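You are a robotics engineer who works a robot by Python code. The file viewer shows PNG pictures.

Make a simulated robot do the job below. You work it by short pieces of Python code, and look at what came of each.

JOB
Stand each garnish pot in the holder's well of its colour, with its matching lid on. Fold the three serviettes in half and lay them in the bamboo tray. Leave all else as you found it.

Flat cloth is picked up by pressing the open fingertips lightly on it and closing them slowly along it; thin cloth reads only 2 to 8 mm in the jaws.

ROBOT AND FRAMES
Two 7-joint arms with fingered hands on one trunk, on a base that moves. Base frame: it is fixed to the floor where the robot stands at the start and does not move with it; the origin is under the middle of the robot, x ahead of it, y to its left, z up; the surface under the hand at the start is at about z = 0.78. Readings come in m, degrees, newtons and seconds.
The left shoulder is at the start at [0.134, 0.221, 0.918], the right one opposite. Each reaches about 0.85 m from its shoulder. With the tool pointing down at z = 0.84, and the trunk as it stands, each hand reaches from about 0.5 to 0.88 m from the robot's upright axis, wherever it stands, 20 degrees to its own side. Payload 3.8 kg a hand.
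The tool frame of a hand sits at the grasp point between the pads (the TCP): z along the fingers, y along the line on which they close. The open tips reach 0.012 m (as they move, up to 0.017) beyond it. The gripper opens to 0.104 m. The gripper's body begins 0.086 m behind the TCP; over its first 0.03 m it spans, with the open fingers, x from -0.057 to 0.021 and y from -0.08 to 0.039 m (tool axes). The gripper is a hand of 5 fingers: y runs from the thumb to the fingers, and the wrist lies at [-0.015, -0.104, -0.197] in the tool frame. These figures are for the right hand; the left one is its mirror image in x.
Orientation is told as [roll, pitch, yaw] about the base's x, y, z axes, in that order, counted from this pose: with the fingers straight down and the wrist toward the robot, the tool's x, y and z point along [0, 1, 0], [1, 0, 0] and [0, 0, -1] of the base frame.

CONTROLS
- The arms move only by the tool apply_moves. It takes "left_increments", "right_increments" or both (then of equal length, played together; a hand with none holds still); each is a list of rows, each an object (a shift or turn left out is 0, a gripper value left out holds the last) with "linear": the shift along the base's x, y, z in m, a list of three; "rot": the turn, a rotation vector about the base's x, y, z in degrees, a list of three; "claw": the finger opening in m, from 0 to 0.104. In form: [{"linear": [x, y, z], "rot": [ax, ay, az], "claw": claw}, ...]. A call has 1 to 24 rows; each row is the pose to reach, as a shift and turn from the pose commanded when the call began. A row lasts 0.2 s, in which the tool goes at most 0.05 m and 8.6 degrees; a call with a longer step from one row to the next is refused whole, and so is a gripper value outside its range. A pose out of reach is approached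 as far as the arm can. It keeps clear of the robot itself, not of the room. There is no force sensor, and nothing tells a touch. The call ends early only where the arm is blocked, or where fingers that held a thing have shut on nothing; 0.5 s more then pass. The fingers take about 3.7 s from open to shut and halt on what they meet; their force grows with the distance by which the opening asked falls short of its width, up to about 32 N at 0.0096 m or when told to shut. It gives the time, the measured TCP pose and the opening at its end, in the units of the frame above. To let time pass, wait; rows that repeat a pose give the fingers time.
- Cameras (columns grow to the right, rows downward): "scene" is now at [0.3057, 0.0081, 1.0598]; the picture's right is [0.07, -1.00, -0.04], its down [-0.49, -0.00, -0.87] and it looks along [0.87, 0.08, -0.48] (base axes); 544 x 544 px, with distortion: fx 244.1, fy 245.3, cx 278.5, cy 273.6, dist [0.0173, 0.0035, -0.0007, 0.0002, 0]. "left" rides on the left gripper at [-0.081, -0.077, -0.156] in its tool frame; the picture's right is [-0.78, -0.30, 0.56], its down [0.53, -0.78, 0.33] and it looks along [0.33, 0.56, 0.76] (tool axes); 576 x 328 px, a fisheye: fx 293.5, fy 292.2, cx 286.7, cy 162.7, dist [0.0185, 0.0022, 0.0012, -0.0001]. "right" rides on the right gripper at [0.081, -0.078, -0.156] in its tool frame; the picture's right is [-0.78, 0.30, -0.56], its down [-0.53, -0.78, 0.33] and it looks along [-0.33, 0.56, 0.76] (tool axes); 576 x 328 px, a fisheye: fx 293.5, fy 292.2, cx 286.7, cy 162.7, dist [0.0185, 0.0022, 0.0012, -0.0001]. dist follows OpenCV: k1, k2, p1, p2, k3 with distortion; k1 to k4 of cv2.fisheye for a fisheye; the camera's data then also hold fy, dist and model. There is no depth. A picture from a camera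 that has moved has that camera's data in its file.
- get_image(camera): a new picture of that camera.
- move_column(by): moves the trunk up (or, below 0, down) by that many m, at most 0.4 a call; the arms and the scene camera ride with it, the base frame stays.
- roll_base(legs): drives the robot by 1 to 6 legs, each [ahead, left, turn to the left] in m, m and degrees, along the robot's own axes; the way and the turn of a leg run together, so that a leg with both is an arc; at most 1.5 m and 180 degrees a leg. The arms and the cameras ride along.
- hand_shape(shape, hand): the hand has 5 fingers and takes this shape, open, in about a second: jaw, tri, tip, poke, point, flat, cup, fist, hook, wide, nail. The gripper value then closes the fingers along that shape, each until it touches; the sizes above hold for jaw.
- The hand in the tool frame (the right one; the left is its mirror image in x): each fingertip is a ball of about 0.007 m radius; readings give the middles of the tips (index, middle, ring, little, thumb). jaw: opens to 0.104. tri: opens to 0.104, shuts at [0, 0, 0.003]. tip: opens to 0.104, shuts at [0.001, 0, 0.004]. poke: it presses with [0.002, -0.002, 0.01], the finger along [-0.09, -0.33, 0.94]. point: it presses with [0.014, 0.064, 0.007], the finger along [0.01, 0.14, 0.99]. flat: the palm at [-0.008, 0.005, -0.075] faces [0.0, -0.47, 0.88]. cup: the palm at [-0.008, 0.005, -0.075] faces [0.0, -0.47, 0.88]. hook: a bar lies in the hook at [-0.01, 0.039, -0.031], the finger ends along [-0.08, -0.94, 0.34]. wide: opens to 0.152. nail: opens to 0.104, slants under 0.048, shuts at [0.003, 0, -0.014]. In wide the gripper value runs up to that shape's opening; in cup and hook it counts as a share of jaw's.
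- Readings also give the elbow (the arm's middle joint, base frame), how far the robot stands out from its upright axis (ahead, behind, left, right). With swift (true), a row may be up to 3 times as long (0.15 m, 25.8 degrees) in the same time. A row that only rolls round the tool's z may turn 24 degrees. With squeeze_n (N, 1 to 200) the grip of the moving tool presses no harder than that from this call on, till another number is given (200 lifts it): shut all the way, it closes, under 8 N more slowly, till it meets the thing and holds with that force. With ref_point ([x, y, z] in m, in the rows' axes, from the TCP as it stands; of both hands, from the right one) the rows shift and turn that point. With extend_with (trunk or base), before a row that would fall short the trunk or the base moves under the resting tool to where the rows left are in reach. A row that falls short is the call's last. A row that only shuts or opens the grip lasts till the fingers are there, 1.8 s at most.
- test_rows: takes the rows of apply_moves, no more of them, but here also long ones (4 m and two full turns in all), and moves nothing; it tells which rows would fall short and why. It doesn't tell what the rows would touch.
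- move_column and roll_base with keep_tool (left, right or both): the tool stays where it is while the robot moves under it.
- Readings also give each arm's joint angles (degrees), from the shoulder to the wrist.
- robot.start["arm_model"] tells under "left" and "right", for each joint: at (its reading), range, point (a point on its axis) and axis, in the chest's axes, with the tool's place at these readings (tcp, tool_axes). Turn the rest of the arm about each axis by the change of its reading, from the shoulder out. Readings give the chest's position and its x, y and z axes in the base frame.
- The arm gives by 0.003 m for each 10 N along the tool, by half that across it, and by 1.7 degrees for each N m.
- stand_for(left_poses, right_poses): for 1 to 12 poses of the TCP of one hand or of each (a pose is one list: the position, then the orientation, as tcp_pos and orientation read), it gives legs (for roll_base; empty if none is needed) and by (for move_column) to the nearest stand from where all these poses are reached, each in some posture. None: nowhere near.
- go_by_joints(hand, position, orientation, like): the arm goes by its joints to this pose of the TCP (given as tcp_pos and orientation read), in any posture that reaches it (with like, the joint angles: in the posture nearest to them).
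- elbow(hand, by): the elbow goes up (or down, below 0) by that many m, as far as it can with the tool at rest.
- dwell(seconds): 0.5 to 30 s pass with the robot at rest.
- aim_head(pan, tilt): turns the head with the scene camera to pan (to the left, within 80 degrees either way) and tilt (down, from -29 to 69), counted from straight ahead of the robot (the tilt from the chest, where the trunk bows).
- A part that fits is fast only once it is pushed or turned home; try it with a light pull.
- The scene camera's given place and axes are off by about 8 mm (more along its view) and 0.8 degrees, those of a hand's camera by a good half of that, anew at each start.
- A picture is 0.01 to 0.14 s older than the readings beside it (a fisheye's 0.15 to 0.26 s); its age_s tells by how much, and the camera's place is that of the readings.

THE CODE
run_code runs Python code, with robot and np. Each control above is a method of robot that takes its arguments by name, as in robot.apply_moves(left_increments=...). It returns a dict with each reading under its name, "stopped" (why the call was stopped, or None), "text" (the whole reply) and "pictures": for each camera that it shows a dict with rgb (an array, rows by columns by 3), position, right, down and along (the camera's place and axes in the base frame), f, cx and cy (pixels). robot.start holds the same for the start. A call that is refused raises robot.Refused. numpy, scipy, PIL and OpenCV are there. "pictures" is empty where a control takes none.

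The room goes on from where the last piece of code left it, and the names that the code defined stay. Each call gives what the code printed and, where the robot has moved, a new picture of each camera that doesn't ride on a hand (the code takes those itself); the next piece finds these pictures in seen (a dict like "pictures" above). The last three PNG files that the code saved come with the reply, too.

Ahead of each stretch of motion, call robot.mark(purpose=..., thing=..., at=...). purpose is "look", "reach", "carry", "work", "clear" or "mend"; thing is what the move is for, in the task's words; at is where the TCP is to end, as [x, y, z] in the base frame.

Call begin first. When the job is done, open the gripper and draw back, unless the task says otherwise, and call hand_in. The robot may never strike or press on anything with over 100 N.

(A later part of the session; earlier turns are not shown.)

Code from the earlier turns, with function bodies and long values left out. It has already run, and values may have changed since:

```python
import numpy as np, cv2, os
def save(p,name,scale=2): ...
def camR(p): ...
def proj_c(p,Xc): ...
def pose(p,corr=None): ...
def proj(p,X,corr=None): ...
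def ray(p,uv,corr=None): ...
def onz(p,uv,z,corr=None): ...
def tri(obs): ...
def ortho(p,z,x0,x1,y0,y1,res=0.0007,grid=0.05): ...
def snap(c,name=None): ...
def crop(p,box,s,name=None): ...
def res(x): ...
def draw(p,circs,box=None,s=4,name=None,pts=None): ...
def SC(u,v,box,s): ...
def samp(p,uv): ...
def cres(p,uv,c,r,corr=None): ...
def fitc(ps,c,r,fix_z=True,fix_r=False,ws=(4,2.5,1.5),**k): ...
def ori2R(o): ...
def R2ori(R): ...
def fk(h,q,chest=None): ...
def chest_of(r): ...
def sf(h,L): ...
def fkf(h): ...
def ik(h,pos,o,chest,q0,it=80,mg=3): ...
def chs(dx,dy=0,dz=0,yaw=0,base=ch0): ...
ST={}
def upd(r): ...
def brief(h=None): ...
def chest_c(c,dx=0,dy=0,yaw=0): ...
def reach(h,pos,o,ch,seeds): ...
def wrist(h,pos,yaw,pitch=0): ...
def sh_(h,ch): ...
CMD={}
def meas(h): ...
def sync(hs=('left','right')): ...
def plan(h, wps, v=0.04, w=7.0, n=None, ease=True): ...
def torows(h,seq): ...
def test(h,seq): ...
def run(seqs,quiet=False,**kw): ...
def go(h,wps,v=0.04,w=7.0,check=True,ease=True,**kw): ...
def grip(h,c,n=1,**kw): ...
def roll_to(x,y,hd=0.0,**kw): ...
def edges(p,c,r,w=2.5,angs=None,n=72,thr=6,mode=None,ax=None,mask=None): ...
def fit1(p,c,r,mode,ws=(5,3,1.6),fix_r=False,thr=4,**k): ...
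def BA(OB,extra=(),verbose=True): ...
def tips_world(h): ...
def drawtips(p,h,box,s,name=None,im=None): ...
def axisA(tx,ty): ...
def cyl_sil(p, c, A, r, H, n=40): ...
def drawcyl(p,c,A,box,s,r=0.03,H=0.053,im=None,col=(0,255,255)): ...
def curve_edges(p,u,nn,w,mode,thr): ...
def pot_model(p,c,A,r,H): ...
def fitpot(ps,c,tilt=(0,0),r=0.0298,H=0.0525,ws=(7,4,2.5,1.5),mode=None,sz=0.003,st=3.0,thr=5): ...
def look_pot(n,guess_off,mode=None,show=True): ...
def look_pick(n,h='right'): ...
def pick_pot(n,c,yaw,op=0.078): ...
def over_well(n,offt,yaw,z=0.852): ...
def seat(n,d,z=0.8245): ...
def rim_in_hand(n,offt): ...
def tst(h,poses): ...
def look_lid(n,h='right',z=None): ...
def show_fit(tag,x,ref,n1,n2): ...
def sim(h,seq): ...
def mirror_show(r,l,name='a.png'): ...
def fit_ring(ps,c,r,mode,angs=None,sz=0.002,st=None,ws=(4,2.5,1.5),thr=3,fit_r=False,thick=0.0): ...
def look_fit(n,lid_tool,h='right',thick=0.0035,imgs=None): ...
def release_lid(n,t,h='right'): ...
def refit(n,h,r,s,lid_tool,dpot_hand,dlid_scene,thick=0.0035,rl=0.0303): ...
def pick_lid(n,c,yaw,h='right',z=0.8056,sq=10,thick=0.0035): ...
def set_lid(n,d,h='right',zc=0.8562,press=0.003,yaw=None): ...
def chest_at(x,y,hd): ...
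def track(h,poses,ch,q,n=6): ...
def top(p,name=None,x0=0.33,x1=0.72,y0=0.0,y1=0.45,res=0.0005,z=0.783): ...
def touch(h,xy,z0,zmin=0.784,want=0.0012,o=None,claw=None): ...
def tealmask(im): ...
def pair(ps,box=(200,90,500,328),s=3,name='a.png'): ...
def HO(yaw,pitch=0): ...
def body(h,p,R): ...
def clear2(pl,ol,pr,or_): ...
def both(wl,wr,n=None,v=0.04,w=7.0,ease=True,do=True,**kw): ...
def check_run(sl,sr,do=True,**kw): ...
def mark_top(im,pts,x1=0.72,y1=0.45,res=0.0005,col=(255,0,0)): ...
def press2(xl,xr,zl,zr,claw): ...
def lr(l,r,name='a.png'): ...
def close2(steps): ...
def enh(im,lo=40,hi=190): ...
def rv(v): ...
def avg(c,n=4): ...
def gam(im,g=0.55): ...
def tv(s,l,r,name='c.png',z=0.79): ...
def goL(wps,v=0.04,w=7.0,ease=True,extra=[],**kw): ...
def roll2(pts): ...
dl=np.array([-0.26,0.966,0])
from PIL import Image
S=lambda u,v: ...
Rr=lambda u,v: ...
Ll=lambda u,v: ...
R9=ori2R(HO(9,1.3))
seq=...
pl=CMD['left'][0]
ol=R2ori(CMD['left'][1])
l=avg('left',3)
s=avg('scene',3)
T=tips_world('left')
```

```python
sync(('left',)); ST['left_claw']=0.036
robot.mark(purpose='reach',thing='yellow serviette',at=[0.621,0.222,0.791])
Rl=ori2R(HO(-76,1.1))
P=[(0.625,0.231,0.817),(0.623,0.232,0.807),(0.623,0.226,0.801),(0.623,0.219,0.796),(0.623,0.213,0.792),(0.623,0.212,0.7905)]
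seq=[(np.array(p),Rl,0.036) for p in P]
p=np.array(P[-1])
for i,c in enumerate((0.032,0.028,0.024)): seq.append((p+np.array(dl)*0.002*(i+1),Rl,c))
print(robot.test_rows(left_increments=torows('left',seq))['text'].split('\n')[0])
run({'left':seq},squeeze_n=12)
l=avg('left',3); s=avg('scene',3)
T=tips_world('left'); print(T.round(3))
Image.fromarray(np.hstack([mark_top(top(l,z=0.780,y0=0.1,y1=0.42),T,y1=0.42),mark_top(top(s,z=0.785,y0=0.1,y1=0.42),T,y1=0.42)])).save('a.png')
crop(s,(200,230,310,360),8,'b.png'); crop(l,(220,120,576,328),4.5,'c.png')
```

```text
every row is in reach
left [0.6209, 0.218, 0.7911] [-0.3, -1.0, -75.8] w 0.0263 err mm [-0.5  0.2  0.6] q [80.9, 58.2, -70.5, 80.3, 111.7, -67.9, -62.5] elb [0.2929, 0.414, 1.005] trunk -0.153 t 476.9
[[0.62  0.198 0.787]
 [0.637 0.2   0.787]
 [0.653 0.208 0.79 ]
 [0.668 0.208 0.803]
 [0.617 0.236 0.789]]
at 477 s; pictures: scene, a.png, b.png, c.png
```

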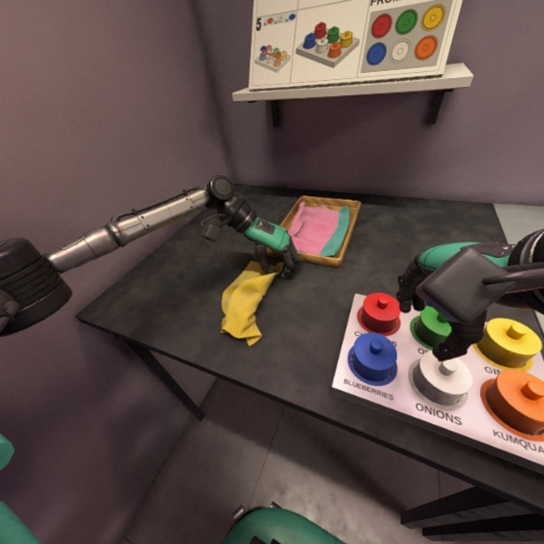

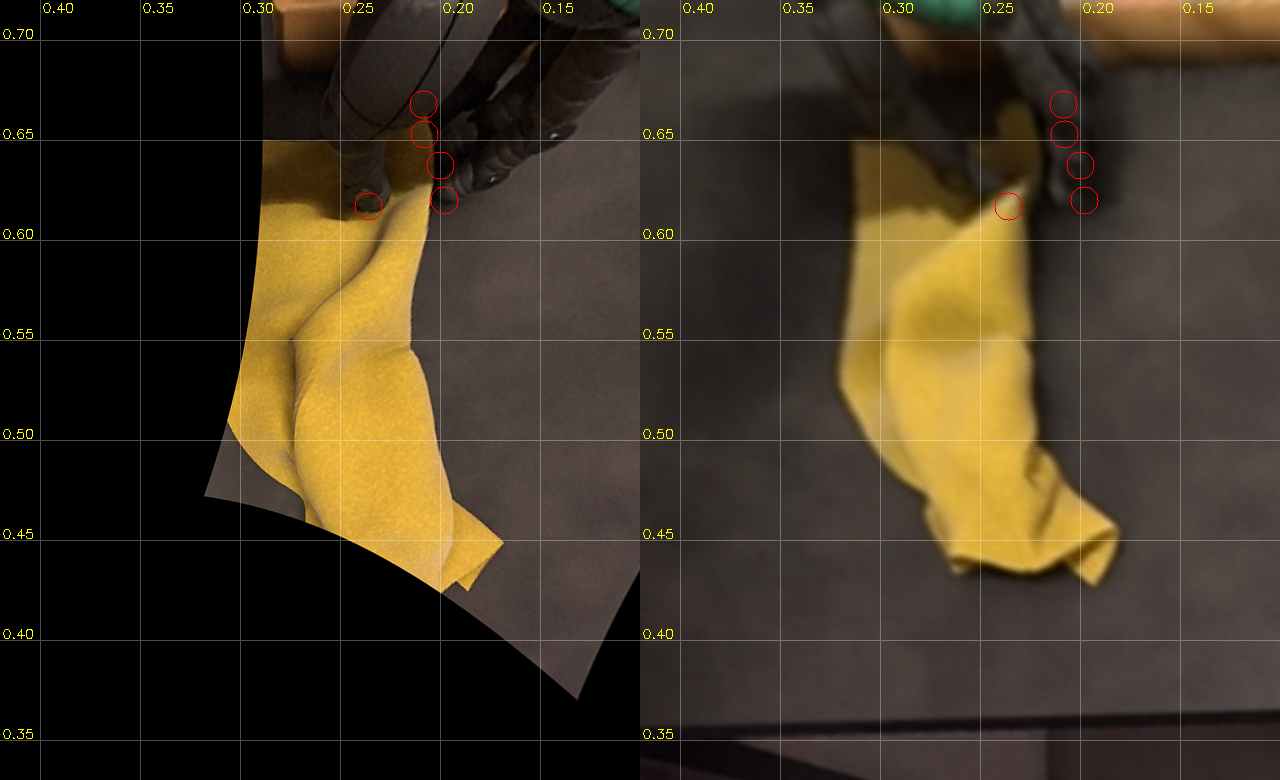

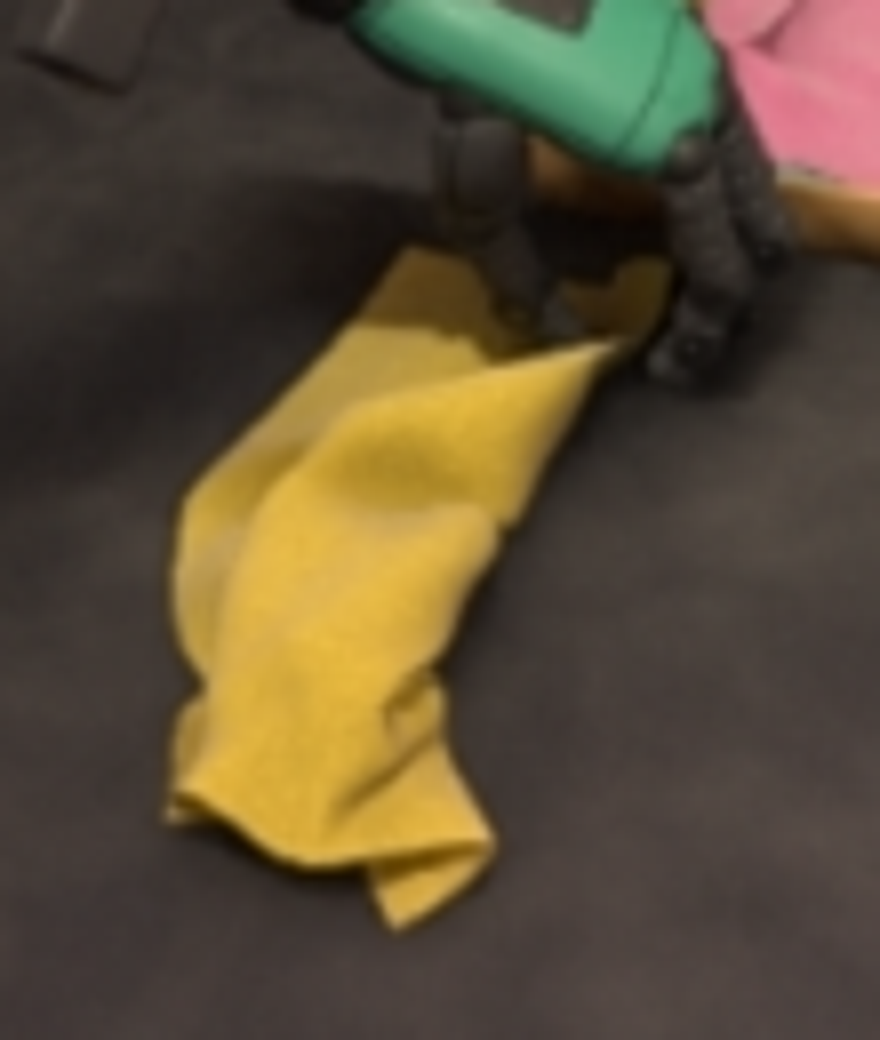

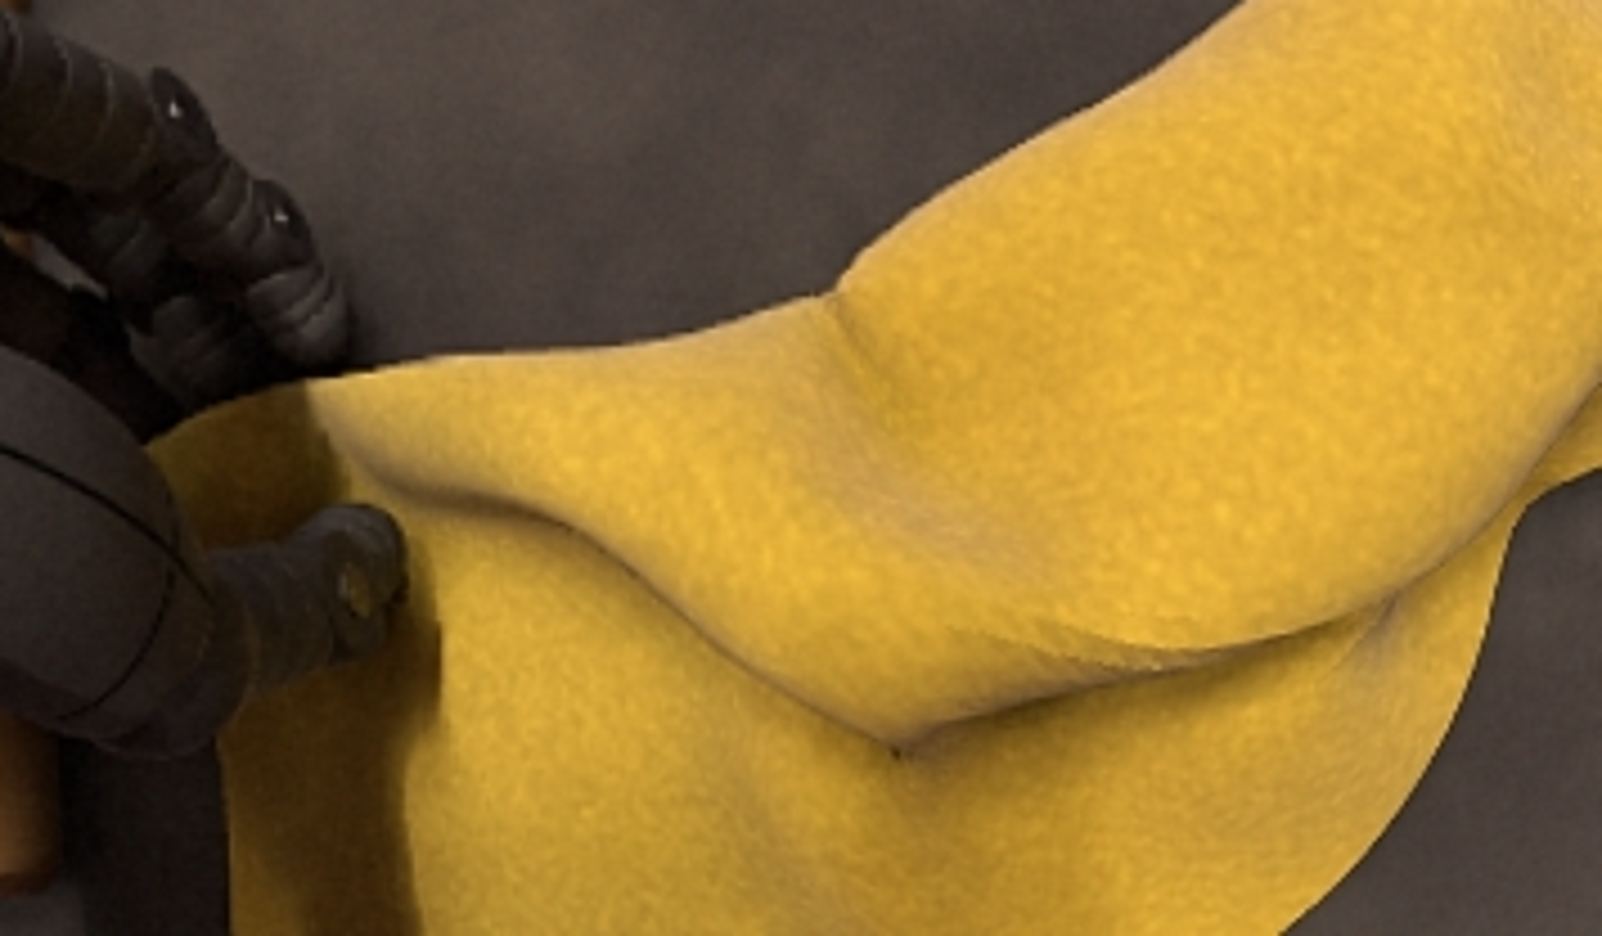

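```python
robot.mark(purpose='reach',thing='yellow serviette',at=[0.632,0.228,0.815])
p,Rl=CMD['left']
seq=[(p+np.array(dl)*0.0018*(i+1)+[0,0,0.0003*(i+1)],Rl,c) for i,c in enumerate((0.02,0.016,0.012,0.008,0.004,0.0))]
seq+=[(seq[-1][0],Rl,0.0)]
run({'left':seq},squeeze_n=15)
print(ST['left_fingertips'])
p,Rl=CMD['left']
run({'left':[(p+d,Rl,None) for d in([0,0,0.005],[0.003,0,0.013],[0.008,0,0.022],[0.011,0,0.026])]})
print(ST['left_fingertips'])
l=avg('left',3); s=avg('scene',3)
crop(s,(200,230,310,360),8,'b.png'); crop(l,(220,120,576,328),4.5,'c.png')
```

```text
left [0.618, 0.2291, 0.7926] [-0.3, -1.1, -75.8] w 0.008 err mm [-0.6  0.9  0.3] q [80.6, 59.4, -69.9, 80.3, 112.3, -68.6, -63.7] elb [0.2879, 0.418, 1.0058] trunk -0.153 t 479.0
[[-0.0066, 0.0091, 0.0037], [0.0108, 0.0098, 0.0027], [0.0275, 0.0066, 0.001], [0.0425, 0.0087, -0.0111], [0.0, -0.0031, -0.0002]]
left [0.6293, 0.2293, 0.8187] [-0.3, -1.0, -75.8] w 0.0043 err mm [-0.3  1.1  0.4] q [83.3, 57.6, -68.6, 77.8, 111.9, -72.1, -62.5] elb [0.297, 0.4118, 1.0119] trunk -0.153 t 480.4
[[-0.0072, 0.0094, 0.0038], [0.0112, 0.0095, 0.0033], [0.0277, 0.0045, -0.0005], [0.0423, 0.0077, -0.0111], [0.0003, -0.0012, 0.0001]]
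at 480 s; pictures: scene, b.png, c.png
```

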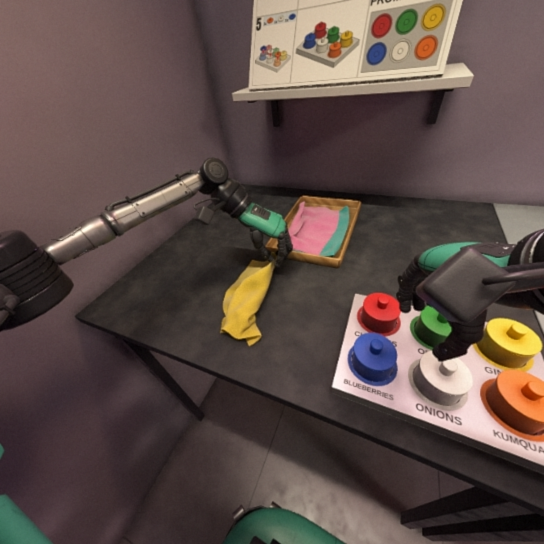

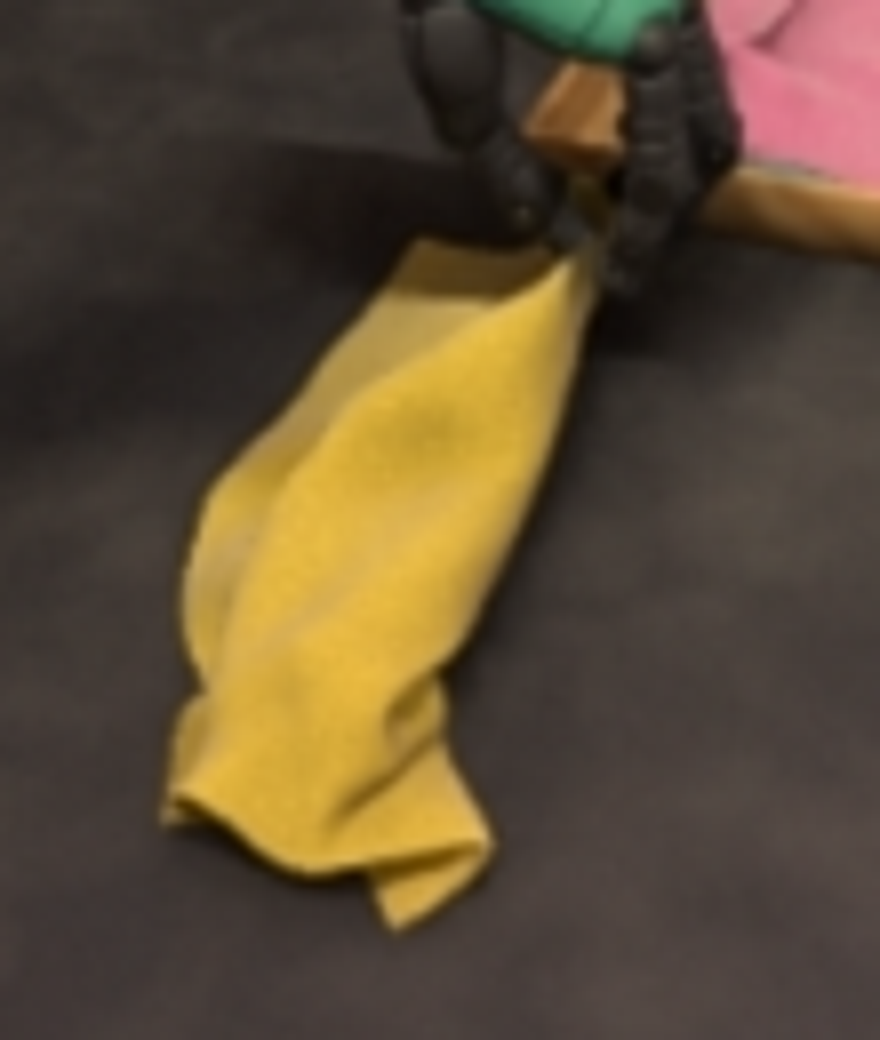

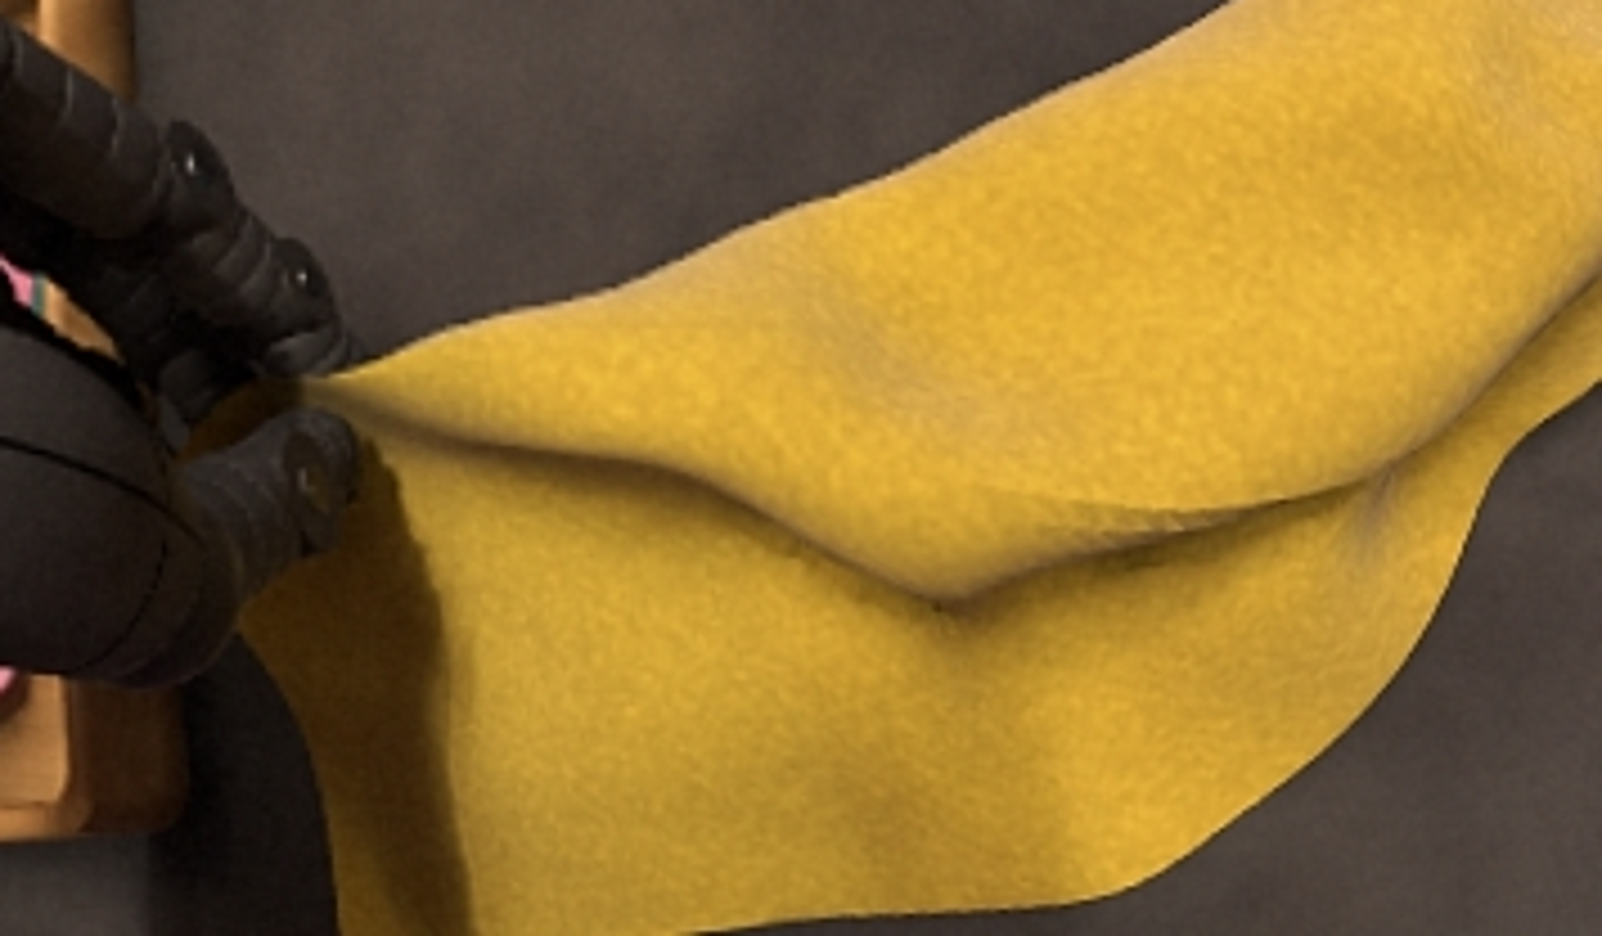

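```python
robot.mark(purpose='reach',thing='yellow serviette',at=[0.452,0.215,0.835])
pl,Rl=CMD['left']
wr=[((0.455,0.07,0.925),HO(52,0),0.048),((0.448,0.18,0.875),HO(72,0),0.045),((0.452,0.215,0.835),HO(76,0.2),0.045)]
sr=plan('right',wr); sl=[(pl,Rl,None)]*len(sr)
cl=np.array([clear2(a[0],R2ori(a[1]),b[0],R2ori(b[1])) for a,b in zip(sl,sr)]).min(0); t=robot.test_rows(right_increments=torows('right',sr))['text'].split('\n')[0]; print(cl,t)
assert cl[0]>0.01 and 'every' in t
s0=s
run({'right':sr})
r=avg('right',4); l=avg('left',3)
T=tips_world('right'); print(T.round(3))
Image.fromarray(np.hstack([mark_top(top(r,z=0.783,x0=0.39,x1=0.56,y0=0.14,y1=0.33,res=0.00022),T,x1=0.56,y1=0.33,res=0.00022),mark_top(top(s0,z=0.785,x0=0.39,x1=0.56,y0=0.14,y1=0.33,res=0.00022),T,x1=0.56,y1=0.33,res=0.00022)])).save('a.png')
crop(r,(170,140,400,328),6,'b.png')
```

```text
[0.04  0.234] every row is in reach
right [0.4522, 0.2168, 0.8347] [0.1, -0.1, 76.0] w 0.0449 err mm [ 0.2  1.8 -0.3] q [100.3, -3.0, -92.2, 87.2, -104.2, 52.0, -161.8] elb [0.413, -0.217, 1.0461] trunk -0.153 t 482.7
[[0.453 0.248 0.831]
 [0.47  0.244 0.831]
 [0.487 0.239 0.834]
 [0.502 0.238 0.847]
 [0.445 0.186 0.831]]
at 483 s; pictures: scene, a.png, b.png
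```

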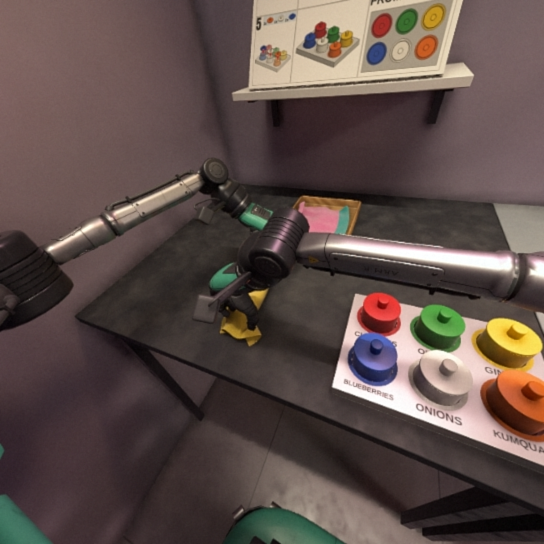

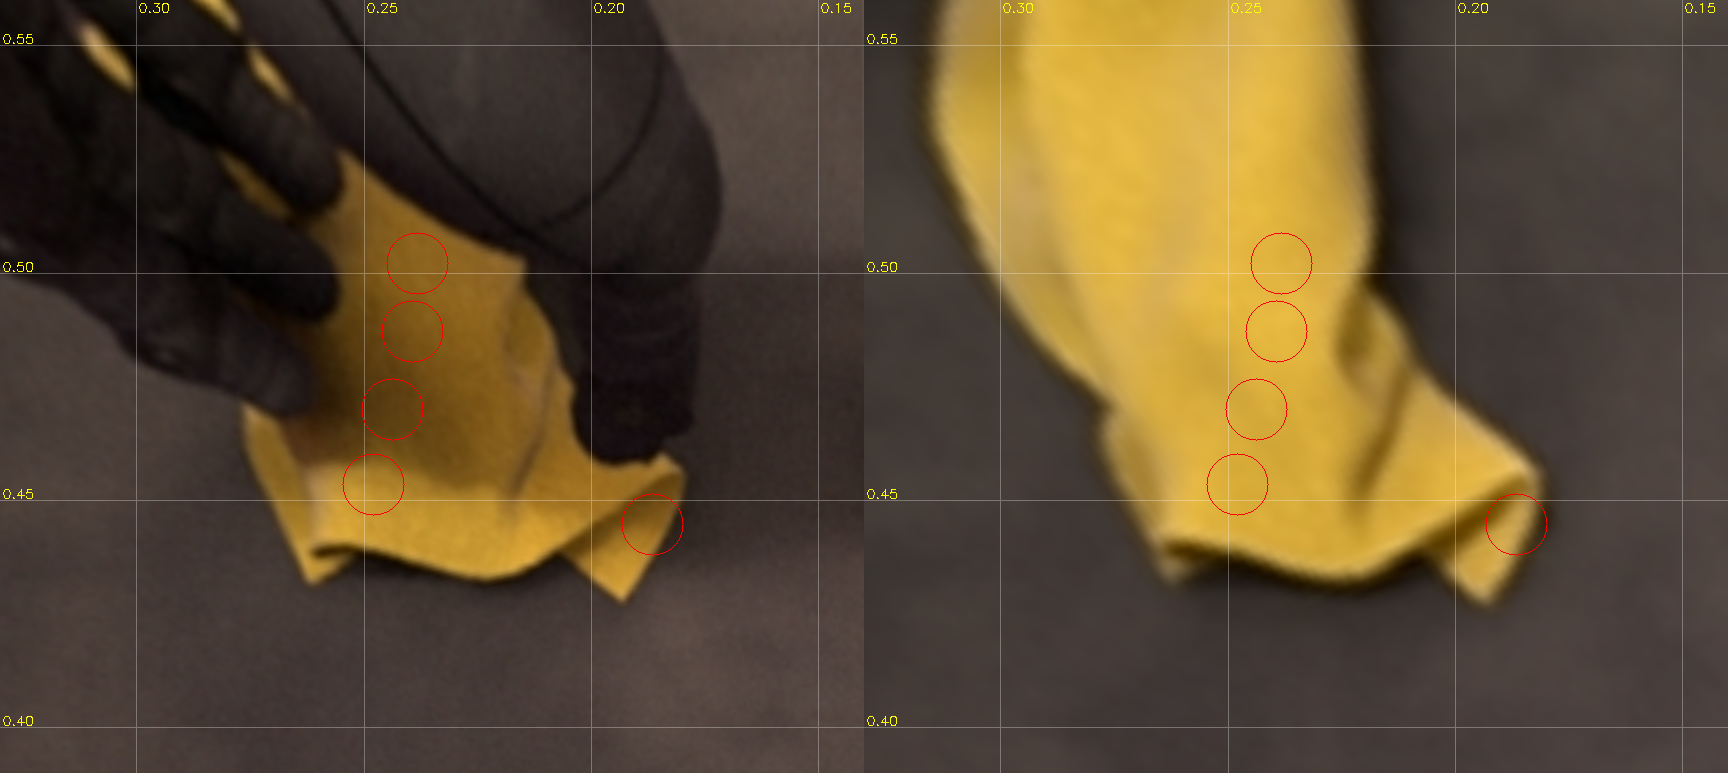

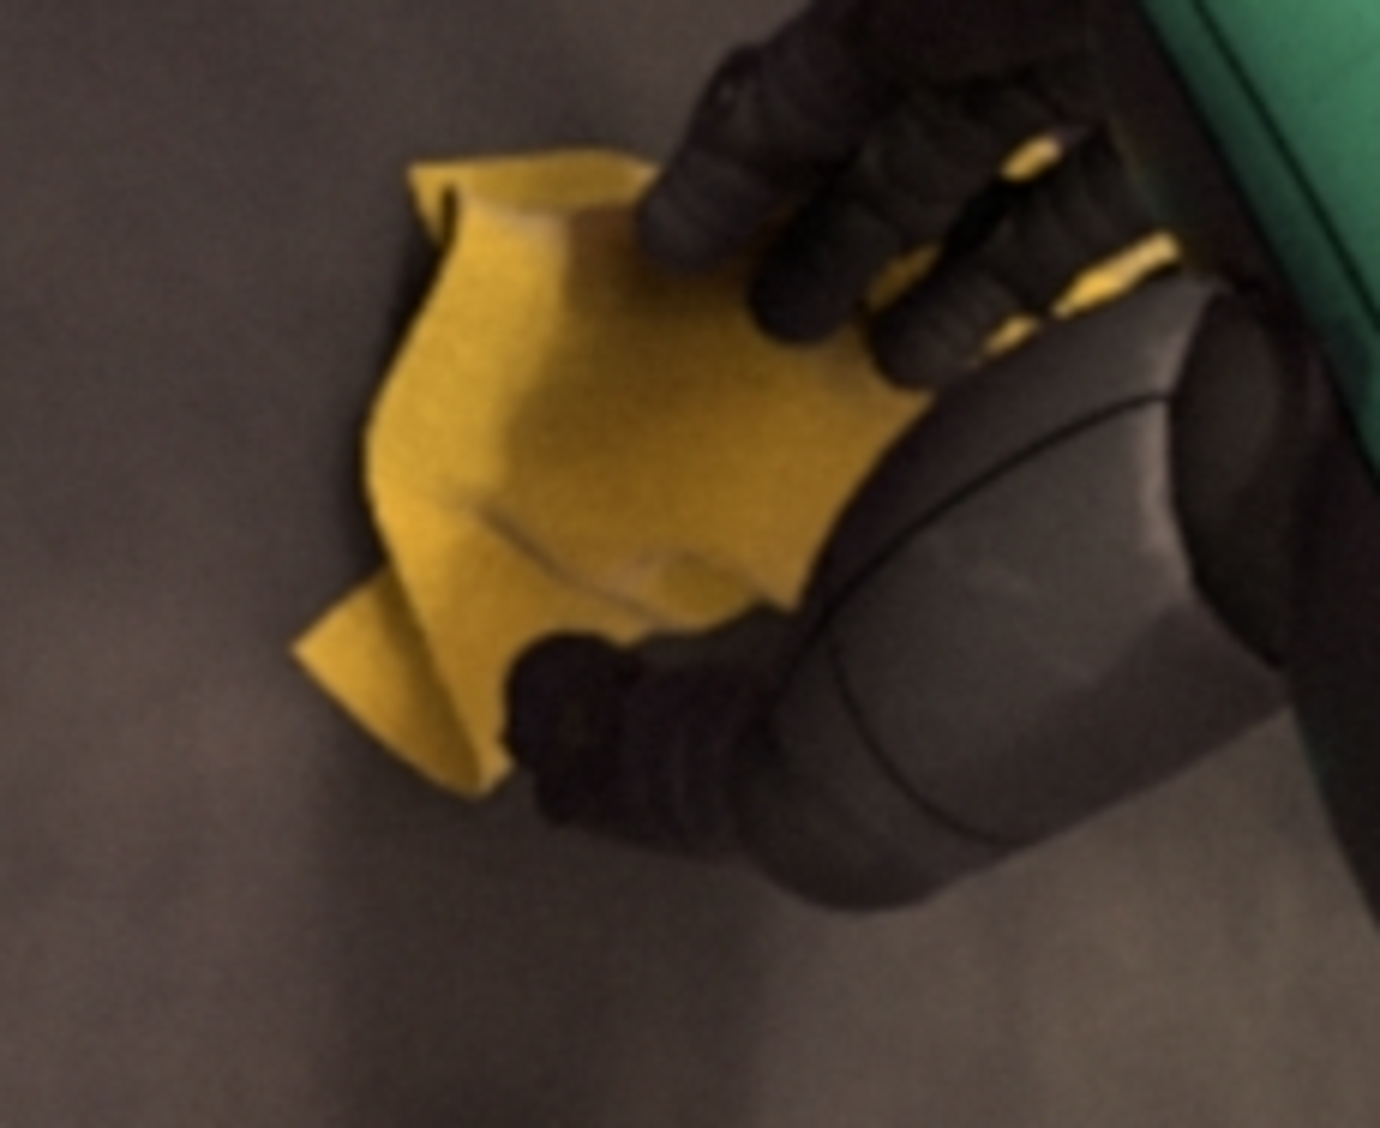

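```python
robot.mark(purpose='mend',thing='yellow serviette',at=[0.468,0.172,0.7975])
pl,Rl=CMD['left']
R10=ori2R(HO(76,10))
sr=[(np.array([0.458,0.223,0.822]),ori2R(HO(76,5)),0.045),(np.array([0.462,0.226,0.809]),R10,0.045),(np.array([0.462,0.226,0.801]),R10,0.045),(np.array([0.462,0.226,0.7975]),R10,0.045)]
ds=(0.006,0.016,0.028,0.040,0.050,0.056)
sr+=[(np.array([0.462+0.12*d,0.226-d,0.7975]),R10,0.045) for d in ds]
sl=[(pl,Rl,None)]*4+[(pl+[0,-0.36*d,0],Rl,None) for d in ds]
check_run(sl,sr)
r=avg('right',4); l=avg('left',3)
T=tips_world('right'); print(T.round(3))
def nv(r,l,T,name='a.png'): Image.fromarray(np.hstack([mark_top(top(p,z=z,x0=0.39,x1=0.60,y0=0.10,y1=0.33,res=0.00026),T,x1=0.60,y1=0.33,res=0.00026) for p,z in((r,0.783),(l,0.780))])).save(name)
nv(r,l,T); crop(r,(150,110,400,328),5,'b.png')
```

```text
rows 10 hand gap, shelf gap [0.046 0.234] elbow y 0.416 ['every row is in reach']
left [0.6294, 0.2088, 0.8181] [-0.3, -1.0, -75.8] w 0.0041 err mm [-0.2  0.7 -0.2] q [83.2, 56.3, -68.7, 79.6, 110.5, -70.8, -59.7] elb [0.302, 0.4082, 1.0101] trunk -0.153 t 485.2
right [0.4689, 0.1727, 0.7986] [0.1, -10.0, 76.0] w 0.0452 err mm [0.2 2.7 1.1] q [94.5, 11.1, -95.8, 98.4, -114.4, 38.3, -160.3] elb [0.4121, -0.289, 1.015] trunk -0.153 t 485.2
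[[0.47  0.204 0.8  ]
 [0.487 0.2   0.8  ]
 [0.504 0.195 0.803]
 [0.518 0.192 0.816]
 [0.463 0.144 0.791]]
at 485 s; pictures: scene, a.png, b.png
```

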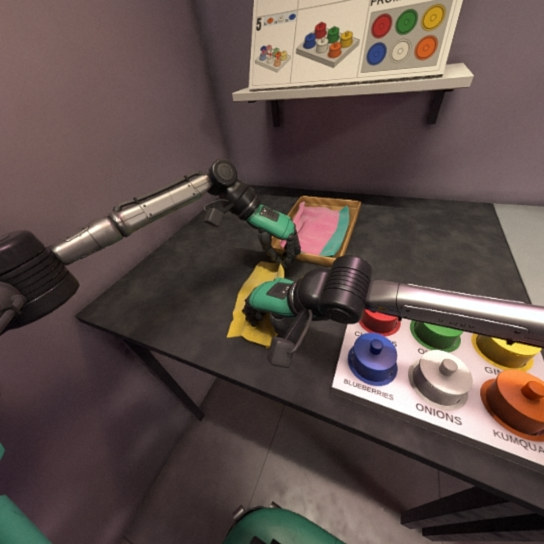

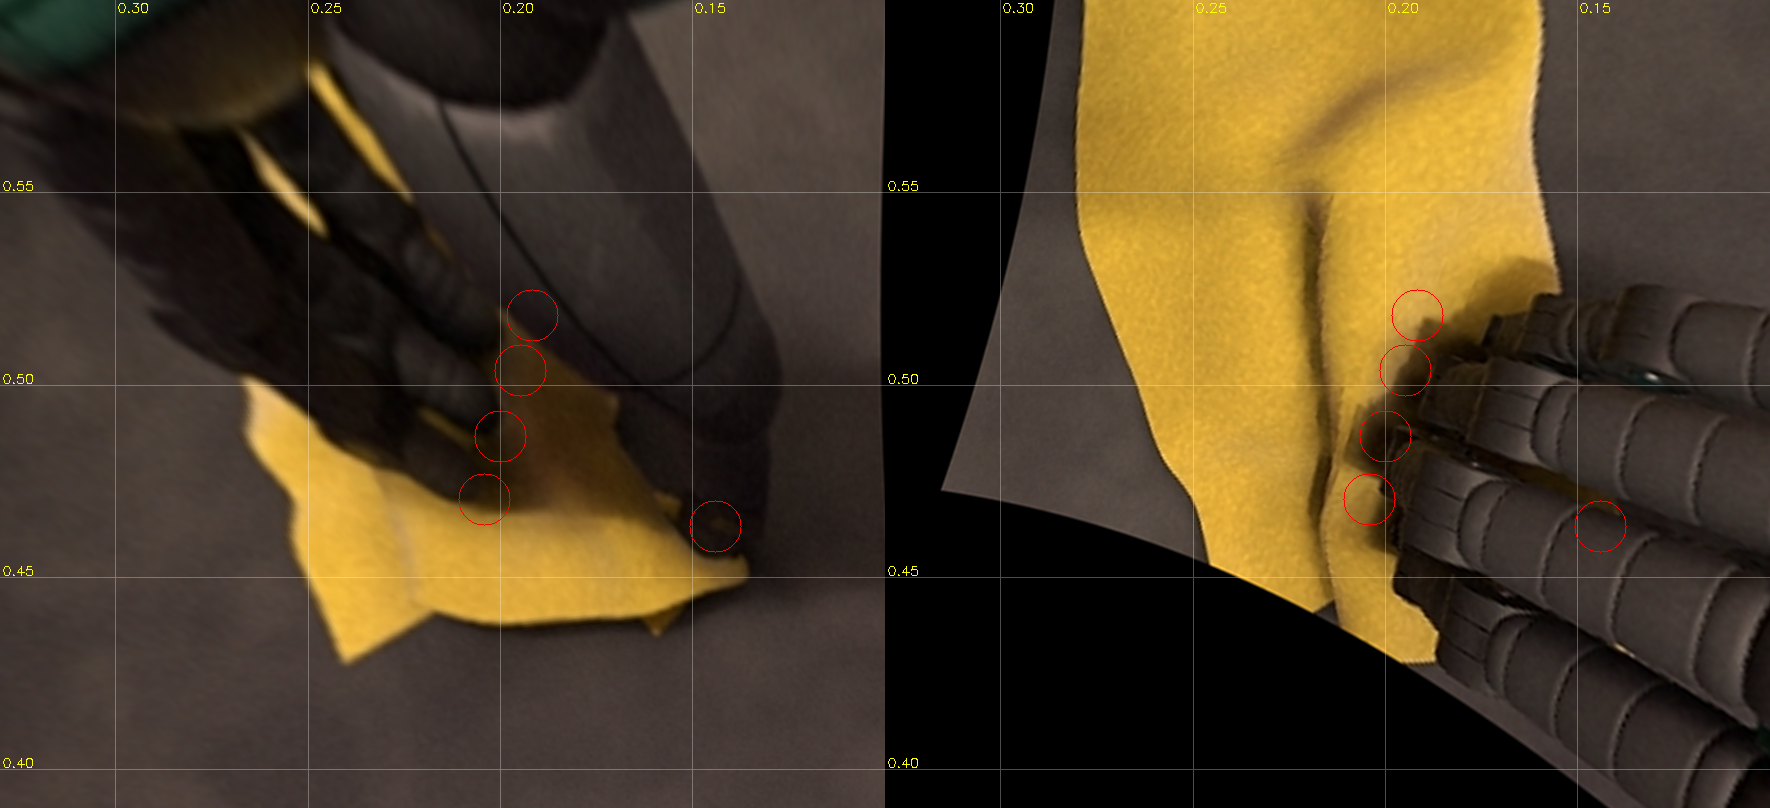

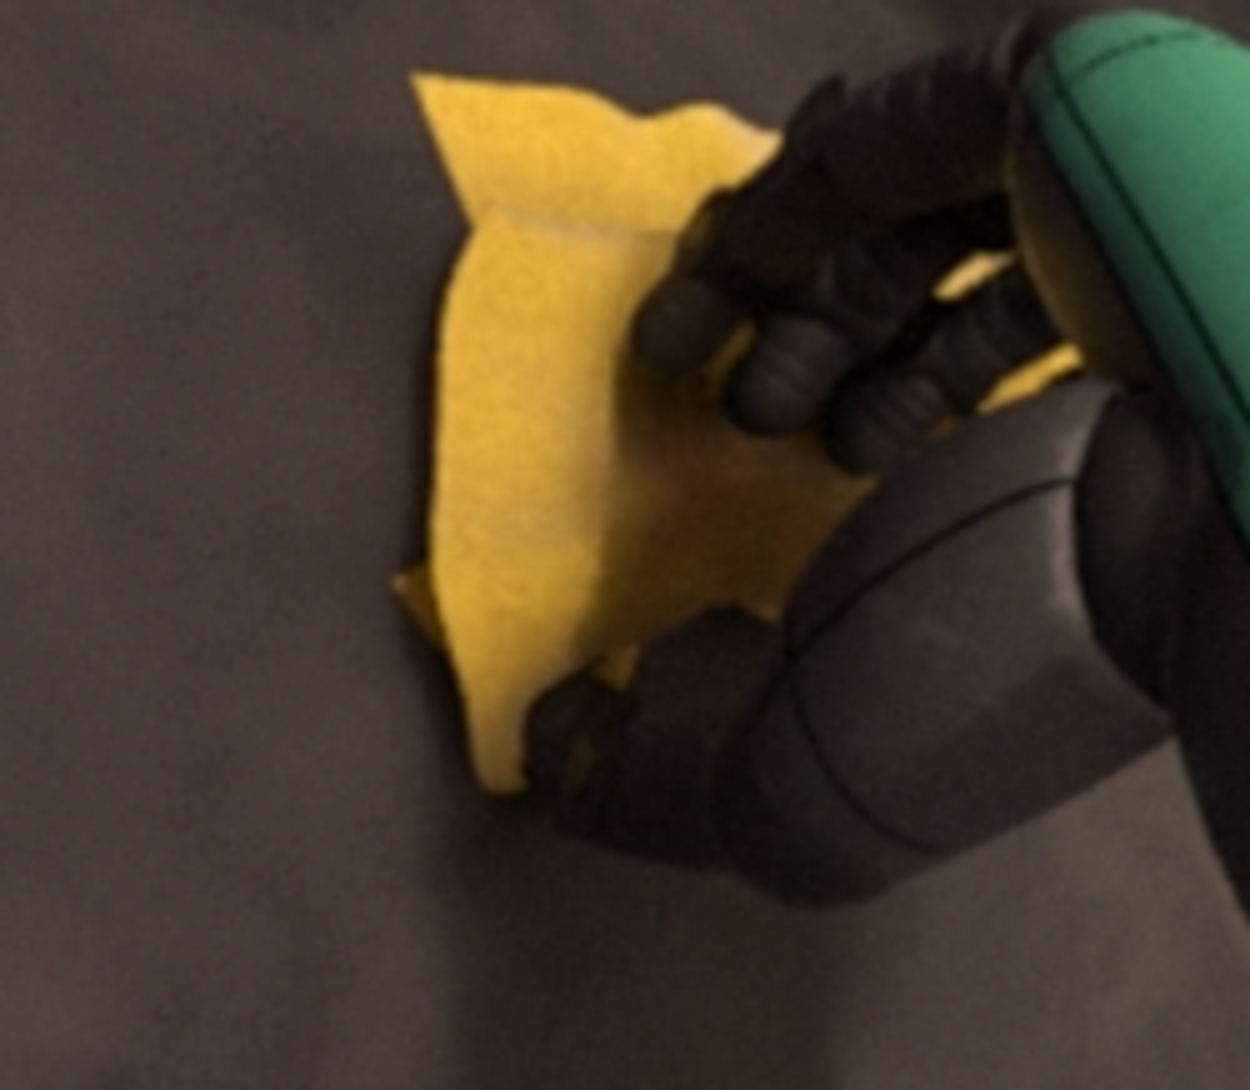

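```python
robot.mark(purpose='reach',thing='yellow serviette',at=[0.48,0.208,0.794])
pl,Rl=CMD['left']
Rm=ori2R(HO(78,-4.5))
sr=[(np.array([0.469,0.171,0.805]),ori2R(HO(76,9)),0.045),(np.array([0.471,0.176,0.818]),ori2R(HO(76.5,5)),0.043),(np.array([0.476,0.194,0.822]),ori2R(HO(77,0)),0.041),(np.array([0.479,0.206,0.817]),ori2R(HO(78,-3.5)),0.039),(np.array([0.479,0.207,0.809]),Rm,0.039)]
sl=[(pl+np.array([0.012,0.012,0])*f,Rl,None) for f in(0.1,0.35,0.65,0.9,1)]
check_run(sl,sr)
r=avg('right',4); l=avg('left',3)
T=tips_world('right'); print(T.round(3))
nv(r,l,T); crop(r,(150,110,400,328),5,'b.png'); crop(l,(220,120,576,328),4.5,'c.png')
```

```text
rows 5 hand gap, shelf gap [0.047 0.223] elbow y 0.412 ['every row is in reach']
left [0.6408, 0.2209, 0.8175] [-0.3, -1.0, -75.8] w 0.0041 err mm [-0.8  0.8 -0.8] q [83.6, 54.6, -68.3, 74.8, 110.9, -72.6, -62.5] elb [0.309, 0.4029, 1.0099] trunk -0.153 t 486.7
right [0.4801, 0.2083, 0.8083] [0.0, 4.7, 77.8] w 0.0403 err mm [ 1.1  1.3 -0.7] q [104.9, -6.4, -99.8, 77.7, -91.0, 48.4, -172.3] elb [0.411, -0.2, 1.0661] trunk -0.153 t 486.7
[[0.48  0.235 0.802]
 [0.497 0.231 0.803]
 [0.514 0.229 0.805]
 [0.528 0.229 0.818]
 [0.474 0.181 0.808]]
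at 487 s; pictures: scene, a.png, b.png, c.png
```

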